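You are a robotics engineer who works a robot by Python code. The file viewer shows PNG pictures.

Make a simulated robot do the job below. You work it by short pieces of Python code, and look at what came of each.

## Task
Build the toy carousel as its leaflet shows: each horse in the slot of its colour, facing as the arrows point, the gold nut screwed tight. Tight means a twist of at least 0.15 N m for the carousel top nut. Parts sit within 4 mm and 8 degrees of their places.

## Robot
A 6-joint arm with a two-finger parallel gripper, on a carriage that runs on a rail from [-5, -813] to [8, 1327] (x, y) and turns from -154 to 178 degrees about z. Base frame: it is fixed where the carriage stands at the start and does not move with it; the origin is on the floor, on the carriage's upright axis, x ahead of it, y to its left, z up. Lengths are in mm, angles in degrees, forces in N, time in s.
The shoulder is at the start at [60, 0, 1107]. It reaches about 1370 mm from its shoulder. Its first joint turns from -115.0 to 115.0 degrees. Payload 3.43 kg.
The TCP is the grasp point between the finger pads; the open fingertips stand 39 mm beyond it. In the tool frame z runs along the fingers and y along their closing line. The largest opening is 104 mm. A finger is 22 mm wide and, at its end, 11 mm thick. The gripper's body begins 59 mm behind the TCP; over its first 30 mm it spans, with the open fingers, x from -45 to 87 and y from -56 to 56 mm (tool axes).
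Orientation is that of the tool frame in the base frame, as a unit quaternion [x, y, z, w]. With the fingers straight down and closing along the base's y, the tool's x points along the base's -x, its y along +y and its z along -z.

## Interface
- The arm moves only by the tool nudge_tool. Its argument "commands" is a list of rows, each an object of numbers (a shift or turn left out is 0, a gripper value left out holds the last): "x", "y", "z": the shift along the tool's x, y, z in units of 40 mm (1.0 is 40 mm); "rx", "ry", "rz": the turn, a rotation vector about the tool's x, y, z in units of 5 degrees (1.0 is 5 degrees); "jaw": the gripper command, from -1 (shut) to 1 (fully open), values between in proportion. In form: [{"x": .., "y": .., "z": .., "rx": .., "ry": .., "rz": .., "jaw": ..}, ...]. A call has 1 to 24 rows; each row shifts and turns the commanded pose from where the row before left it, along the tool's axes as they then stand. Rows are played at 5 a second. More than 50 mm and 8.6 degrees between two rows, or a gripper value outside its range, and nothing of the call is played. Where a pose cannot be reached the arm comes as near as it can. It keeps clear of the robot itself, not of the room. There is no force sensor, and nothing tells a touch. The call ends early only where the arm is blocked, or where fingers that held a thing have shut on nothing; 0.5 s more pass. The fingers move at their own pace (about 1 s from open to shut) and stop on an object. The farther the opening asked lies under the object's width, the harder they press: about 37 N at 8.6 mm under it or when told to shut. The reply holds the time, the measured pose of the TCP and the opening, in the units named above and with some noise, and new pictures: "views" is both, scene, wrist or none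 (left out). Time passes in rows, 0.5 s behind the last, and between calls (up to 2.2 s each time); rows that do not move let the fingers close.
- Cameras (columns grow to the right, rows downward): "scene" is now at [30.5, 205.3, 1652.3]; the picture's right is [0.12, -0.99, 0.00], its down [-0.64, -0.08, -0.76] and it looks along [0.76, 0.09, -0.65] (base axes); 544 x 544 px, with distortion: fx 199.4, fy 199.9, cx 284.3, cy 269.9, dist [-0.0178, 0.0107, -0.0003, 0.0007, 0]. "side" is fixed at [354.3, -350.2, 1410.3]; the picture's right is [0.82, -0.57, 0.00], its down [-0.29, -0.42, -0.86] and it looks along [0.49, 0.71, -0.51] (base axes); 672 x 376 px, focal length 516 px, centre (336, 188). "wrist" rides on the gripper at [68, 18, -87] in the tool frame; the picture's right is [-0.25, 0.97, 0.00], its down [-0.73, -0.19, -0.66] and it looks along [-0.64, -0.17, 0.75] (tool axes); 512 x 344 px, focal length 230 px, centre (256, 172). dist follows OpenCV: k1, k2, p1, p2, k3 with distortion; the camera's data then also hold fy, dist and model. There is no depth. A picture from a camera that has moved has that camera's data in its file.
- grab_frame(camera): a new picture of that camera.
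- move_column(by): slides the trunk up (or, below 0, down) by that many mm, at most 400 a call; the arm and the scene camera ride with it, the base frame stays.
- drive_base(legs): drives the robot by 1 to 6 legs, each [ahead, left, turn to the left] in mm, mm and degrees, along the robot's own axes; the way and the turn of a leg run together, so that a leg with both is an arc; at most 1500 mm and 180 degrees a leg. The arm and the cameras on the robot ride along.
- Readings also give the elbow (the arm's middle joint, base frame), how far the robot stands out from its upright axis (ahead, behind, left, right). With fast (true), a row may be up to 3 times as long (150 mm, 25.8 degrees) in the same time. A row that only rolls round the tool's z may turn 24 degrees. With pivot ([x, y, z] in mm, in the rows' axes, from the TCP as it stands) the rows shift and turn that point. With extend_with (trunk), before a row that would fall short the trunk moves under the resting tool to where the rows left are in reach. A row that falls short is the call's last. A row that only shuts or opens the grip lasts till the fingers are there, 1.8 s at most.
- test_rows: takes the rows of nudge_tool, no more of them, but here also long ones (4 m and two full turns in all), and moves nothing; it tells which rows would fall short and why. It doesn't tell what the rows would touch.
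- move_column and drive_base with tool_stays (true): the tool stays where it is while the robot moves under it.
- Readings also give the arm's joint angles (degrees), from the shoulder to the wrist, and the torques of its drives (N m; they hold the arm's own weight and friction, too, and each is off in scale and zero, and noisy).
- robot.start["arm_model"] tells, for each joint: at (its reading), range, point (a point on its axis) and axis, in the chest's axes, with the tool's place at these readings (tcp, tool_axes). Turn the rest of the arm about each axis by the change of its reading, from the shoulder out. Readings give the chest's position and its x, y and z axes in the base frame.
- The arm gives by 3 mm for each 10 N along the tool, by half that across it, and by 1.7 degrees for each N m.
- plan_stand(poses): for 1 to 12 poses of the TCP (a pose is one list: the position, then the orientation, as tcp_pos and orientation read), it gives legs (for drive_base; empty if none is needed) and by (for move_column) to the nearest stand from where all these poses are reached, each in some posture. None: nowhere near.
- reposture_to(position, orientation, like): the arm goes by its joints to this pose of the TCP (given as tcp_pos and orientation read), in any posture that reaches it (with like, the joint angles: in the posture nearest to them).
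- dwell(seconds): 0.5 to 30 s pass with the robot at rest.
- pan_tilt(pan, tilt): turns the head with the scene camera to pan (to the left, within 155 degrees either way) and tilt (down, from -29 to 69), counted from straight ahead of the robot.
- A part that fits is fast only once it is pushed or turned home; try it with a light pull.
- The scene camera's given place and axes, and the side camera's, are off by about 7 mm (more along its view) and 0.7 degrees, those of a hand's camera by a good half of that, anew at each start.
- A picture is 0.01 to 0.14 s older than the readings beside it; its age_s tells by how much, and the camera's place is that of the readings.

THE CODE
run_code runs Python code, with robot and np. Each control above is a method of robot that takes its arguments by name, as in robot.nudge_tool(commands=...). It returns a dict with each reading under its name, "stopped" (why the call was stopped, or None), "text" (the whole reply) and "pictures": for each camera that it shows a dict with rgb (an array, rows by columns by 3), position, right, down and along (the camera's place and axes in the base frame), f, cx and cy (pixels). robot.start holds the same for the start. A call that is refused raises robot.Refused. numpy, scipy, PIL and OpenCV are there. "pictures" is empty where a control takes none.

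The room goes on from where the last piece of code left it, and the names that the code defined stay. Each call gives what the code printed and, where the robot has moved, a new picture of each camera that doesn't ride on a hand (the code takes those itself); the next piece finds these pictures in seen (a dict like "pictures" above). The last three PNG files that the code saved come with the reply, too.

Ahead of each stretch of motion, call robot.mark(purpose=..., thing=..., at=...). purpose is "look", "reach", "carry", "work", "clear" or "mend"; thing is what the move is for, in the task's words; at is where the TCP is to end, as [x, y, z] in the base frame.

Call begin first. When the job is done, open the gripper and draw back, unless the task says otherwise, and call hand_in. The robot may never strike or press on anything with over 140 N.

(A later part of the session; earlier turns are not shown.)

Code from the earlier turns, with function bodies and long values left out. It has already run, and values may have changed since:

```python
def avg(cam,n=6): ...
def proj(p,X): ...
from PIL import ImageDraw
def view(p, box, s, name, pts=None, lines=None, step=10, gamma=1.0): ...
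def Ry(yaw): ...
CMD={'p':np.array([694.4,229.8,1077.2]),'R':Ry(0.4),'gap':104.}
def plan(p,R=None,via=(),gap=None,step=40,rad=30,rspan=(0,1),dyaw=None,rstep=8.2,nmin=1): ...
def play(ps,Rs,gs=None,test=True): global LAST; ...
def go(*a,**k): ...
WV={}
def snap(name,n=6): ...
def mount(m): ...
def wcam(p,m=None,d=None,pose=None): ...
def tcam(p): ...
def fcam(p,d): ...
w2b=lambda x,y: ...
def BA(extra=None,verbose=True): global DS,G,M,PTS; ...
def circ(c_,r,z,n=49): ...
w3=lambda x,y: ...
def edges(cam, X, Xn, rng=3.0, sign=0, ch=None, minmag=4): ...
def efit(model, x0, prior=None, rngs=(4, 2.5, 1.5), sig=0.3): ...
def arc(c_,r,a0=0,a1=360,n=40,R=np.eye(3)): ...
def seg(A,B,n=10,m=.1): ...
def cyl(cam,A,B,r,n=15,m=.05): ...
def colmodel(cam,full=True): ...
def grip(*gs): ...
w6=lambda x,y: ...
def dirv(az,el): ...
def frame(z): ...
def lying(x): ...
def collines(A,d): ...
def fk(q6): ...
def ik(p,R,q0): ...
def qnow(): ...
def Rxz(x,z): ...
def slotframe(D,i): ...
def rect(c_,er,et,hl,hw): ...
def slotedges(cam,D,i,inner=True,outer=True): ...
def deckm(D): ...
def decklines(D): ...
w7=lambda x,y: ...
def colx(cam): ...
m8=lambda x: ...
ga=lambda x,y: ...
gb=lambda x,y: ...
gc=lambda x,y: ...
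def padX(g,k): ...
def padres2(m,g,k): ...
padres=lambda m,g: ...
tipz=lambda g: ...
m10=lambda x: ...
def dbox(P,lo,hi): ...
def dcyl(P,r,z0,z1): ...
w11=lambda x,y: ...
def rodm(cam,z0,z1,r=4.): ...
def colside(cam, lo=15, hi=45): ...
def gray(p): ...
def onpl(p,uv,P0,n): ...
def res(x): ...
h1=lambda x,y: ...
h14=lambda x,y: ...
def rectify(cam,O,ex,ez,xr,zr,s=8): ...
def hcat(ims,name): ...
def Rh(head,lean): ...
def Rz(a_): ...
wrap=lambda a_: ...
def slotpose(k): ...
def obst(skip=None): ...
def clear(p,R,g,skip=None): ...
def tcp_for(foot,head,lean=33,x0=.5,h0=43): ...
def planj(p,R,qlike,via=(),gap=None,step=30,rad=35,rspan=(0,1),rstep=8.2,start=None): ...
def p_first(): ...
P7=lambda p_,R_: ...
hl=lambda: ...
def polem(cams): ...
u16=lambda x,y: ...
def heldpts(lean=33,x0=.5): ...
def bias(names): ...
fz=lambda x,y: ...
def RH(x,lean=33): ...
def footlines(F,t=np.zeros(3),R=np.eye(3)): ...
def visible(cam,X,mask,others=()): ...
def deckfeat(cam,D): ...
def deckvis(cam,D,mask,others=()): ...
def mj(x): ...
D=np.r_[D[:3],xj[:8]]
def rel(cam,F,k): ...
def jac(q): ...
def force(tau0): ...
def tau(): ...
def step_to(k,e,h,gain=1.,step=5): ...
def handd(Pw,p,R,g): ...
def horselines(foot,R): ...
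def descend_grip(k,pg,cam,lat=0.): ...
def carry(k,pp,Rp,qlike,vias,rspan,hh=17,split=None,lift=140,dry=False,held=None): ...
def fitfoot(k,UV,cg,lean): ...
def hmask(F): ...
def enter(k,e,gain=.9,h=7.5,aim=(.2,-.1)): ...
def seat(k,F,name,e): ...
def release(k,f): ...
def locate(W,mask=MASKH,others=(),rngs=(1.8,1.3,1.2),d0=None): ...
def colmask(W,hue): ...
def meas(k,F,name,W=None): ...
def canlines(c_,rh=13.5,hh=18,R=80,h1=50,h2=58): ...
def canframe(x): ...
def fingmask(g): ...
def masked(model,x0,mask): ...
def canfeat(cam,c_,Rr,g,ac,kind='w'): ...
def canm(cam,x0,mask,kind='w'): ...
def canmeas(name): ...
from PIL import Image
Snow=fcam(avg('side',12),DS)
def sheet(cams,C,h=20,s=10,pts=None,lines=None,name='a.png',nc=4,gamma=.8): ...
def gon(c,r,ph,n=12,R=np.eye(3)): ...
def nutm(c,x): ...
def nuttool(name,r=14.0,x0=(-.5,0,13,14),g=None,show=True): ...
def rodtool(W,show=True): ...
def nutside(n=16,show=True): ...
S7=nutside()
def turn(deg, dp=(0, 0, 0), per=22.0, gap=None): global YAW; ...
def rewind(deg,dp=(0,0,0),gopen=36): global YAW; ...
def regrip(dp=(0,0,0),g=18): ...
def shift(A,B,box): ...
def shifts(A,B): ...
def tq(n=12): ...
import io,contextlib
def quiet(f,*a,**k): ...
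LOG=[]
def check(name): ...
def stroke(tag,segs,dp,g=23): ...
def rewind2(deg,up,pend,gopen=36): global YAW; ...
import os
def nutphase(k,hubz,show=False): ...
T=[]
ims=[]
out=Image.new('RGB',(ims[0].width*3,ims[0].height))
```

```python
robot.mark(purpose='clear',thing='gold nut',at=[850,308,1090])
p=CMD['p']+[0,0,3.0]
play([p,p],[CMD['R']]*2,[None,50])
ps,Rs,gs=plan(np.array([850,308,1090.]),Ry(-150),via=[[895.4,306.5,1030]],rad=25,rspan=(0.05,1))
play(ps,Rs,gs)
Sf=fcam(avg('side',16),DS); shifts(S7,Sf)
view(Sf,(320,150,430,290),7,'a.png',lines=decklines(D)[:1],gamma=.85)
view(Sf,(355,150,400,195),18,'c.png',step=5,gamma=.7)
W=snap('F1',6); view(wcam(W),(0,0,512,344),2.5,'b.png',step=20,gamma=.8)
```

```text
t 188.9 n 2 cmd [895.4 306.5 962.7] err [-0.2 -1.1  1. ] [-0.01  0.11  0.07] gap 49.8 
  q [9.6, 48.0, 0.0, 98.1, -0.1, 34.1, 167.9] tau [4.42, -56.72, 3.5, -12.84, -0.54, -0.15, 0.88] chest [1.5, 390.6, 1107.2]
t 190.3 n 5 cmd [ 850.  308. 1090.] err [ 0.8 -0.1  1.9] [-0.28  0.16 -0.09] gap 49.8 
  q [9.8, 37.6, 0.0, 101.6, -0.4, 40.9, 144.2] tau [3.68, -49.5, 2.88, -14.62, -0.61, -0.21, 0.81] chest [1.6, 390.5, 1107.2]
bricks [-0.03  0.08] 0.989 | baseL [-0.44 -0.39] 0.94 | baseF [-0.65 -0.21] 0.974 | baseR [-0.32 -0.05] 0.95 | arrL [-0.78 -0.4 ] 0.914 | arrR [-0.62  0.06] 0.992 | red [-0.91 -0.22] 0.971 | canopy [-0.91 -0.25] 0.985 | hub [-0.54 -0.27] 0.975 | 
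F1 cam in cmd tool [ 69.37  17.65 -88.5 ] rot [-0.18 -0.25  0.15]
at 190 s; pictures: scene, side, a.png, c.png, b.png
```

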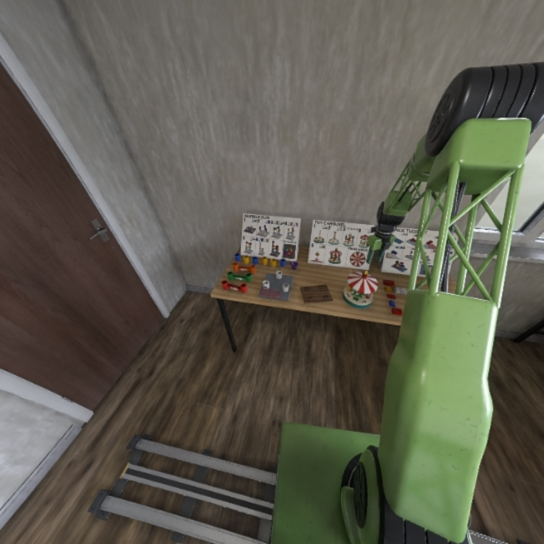

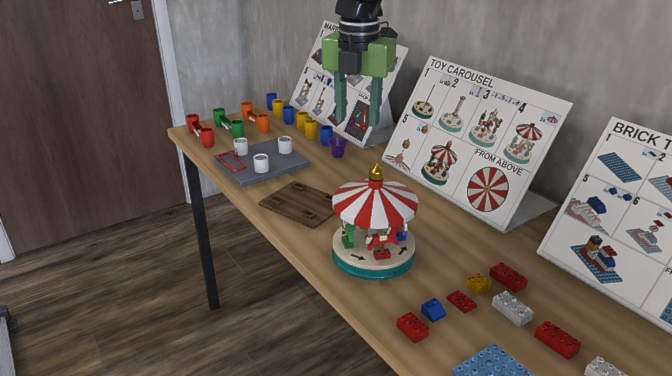

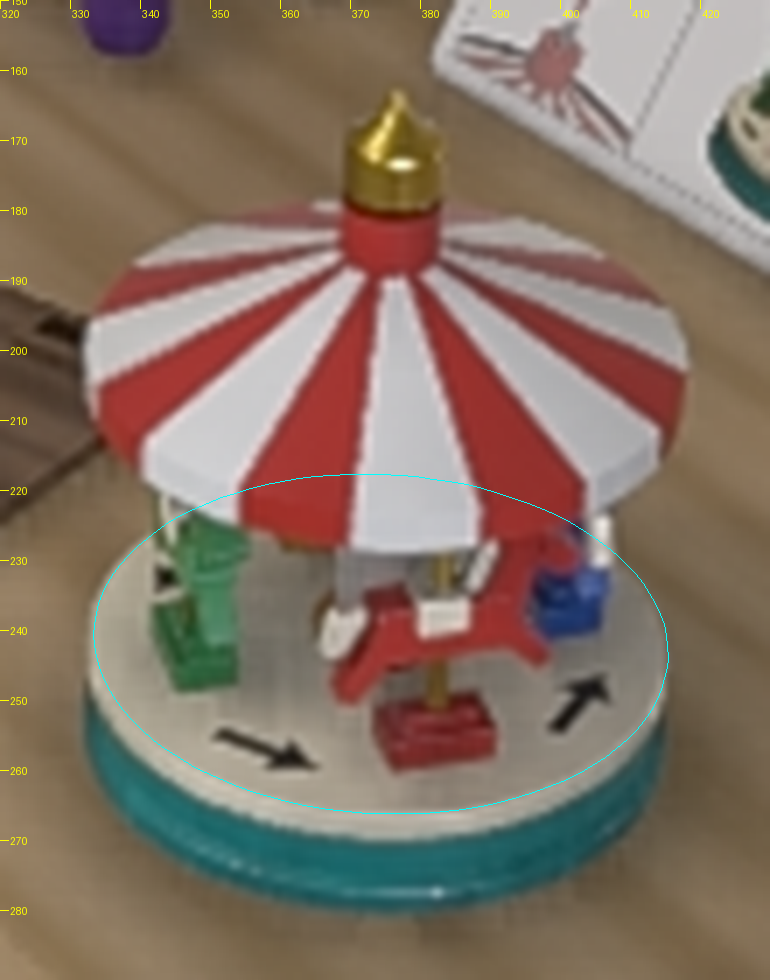

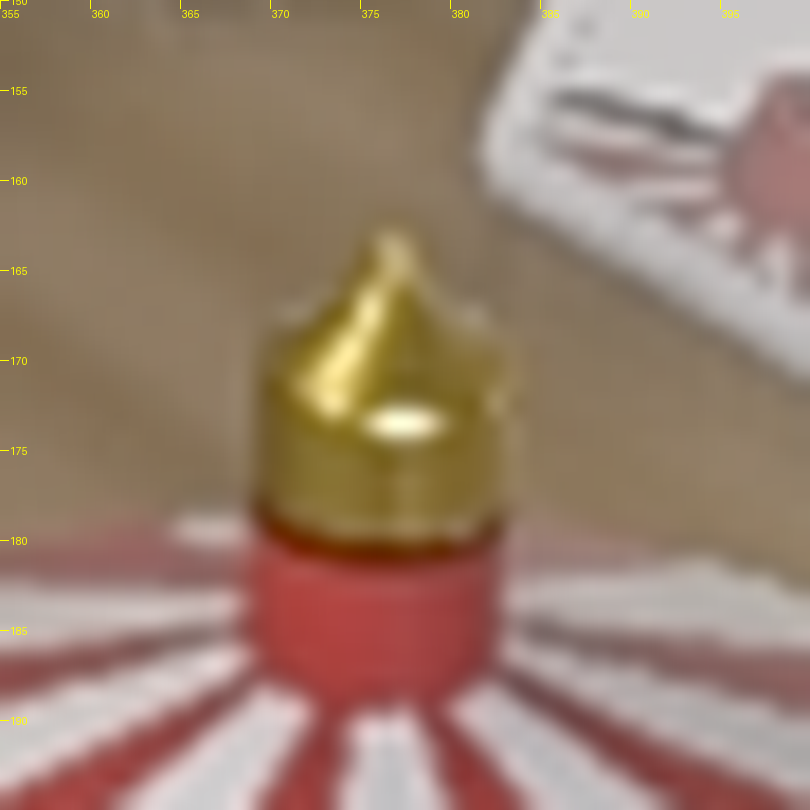

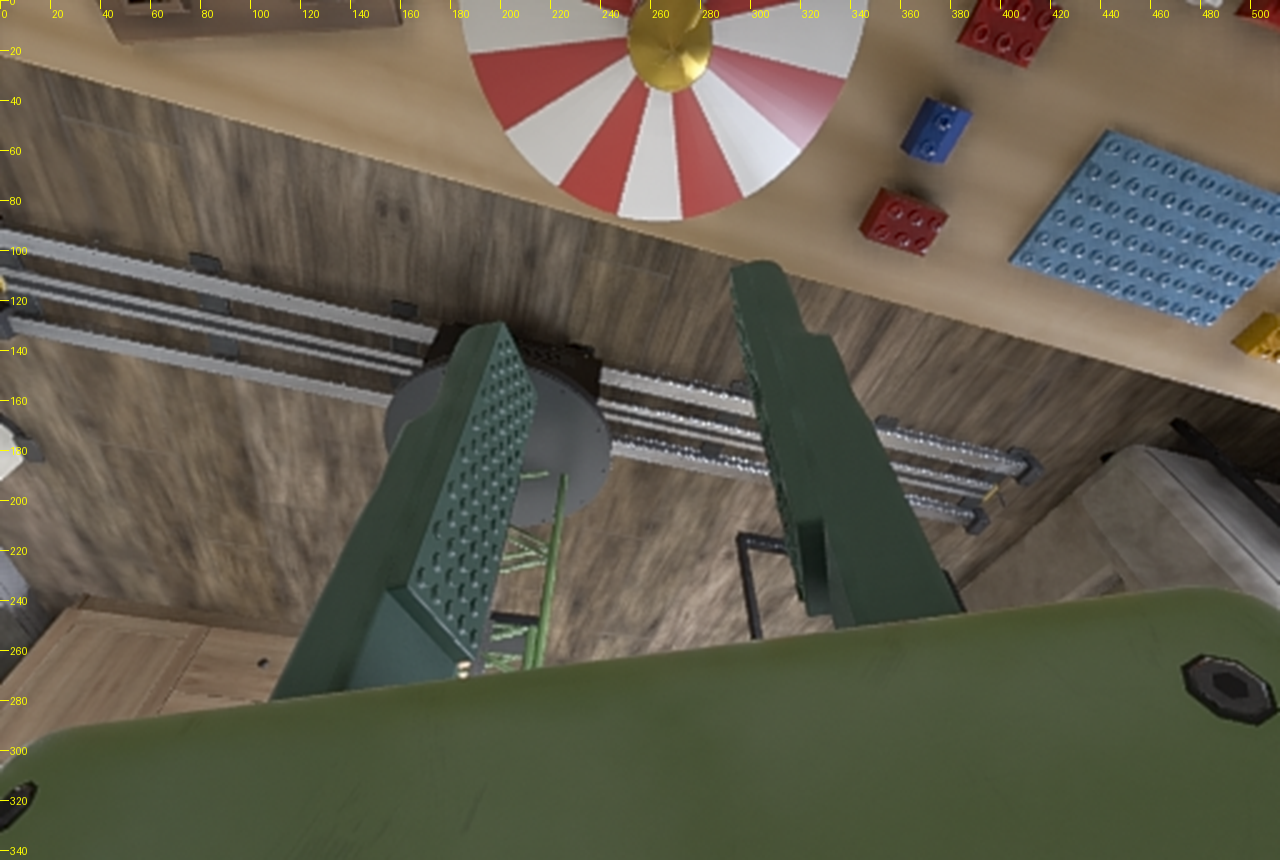

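```python
a=robot.start['pictures']['side']['rgb'].astype(float); b=Sf['rgb'].astype(float)
df=np.clip(np.abs(a*b.mean()/a.mean()-b)*3,0,255)
Image.fromarray(np.vstack([np.hstack([a,b]),np.hstack([df,(a+b)/2])]).astype(np.uint8)).save('a.png')
ax=np.array([895.0,306.4])
for z in (938,968,969,970,971): print(z,proj(Sf,[*ax,z])[0])
for z in (761,762,763,793.2): print(z,proj(Snow,[1145.9,323.3,z])[0], proj(Snow,[1145.9-14*.76,323.3-14*.65,z])[0])
```

```text
938 [375.95 178.25]
968 [376.49 164.07]
969 [376.51 163.59]
970 [376.52 163.11]
971 [376.54 162.62]
761 [453.74 211.44] [453.37 214.67]
762 [453.79 211.08] [453.42 214.3 ]
763 [453.84 210.71] [453.46 213.93]
793.2 [455.28 199.57] [454.91 202.72]
at 190 s; pictures: a.png
```

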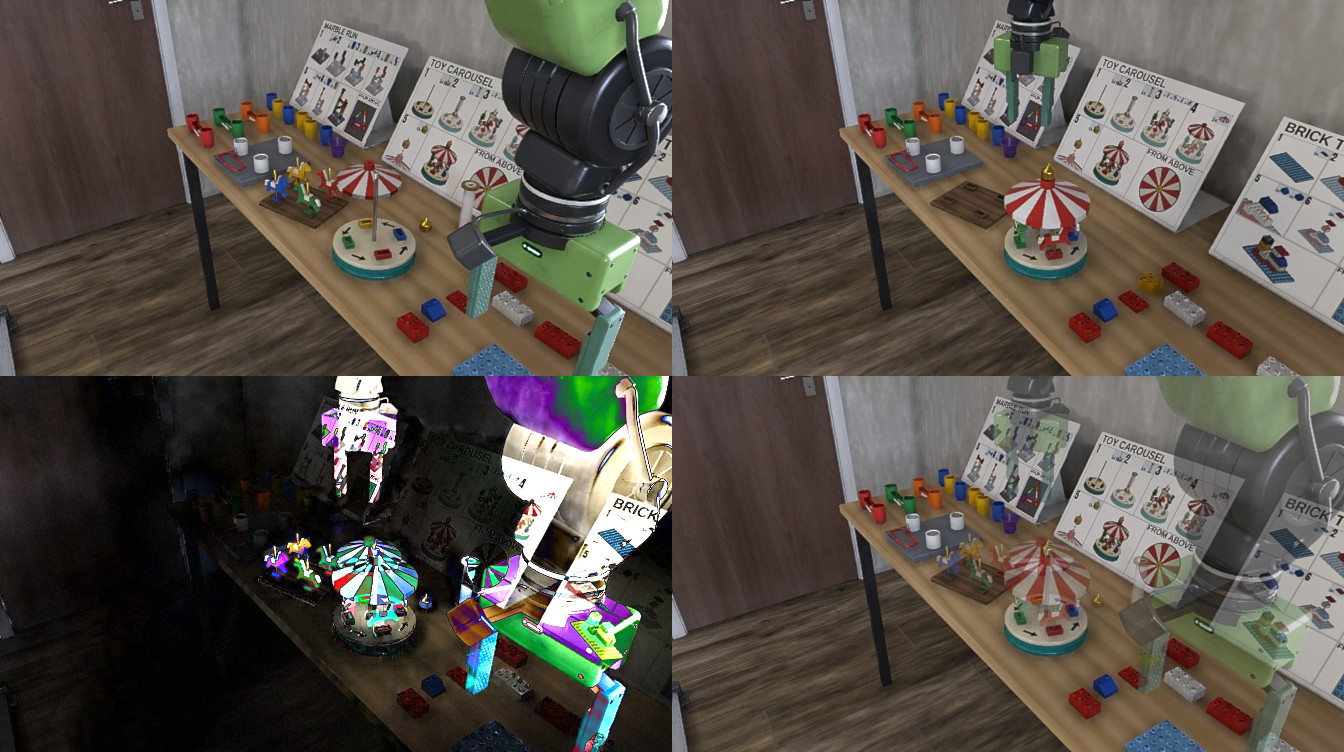

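Request:
hand_in()

```text
Handed in.
```

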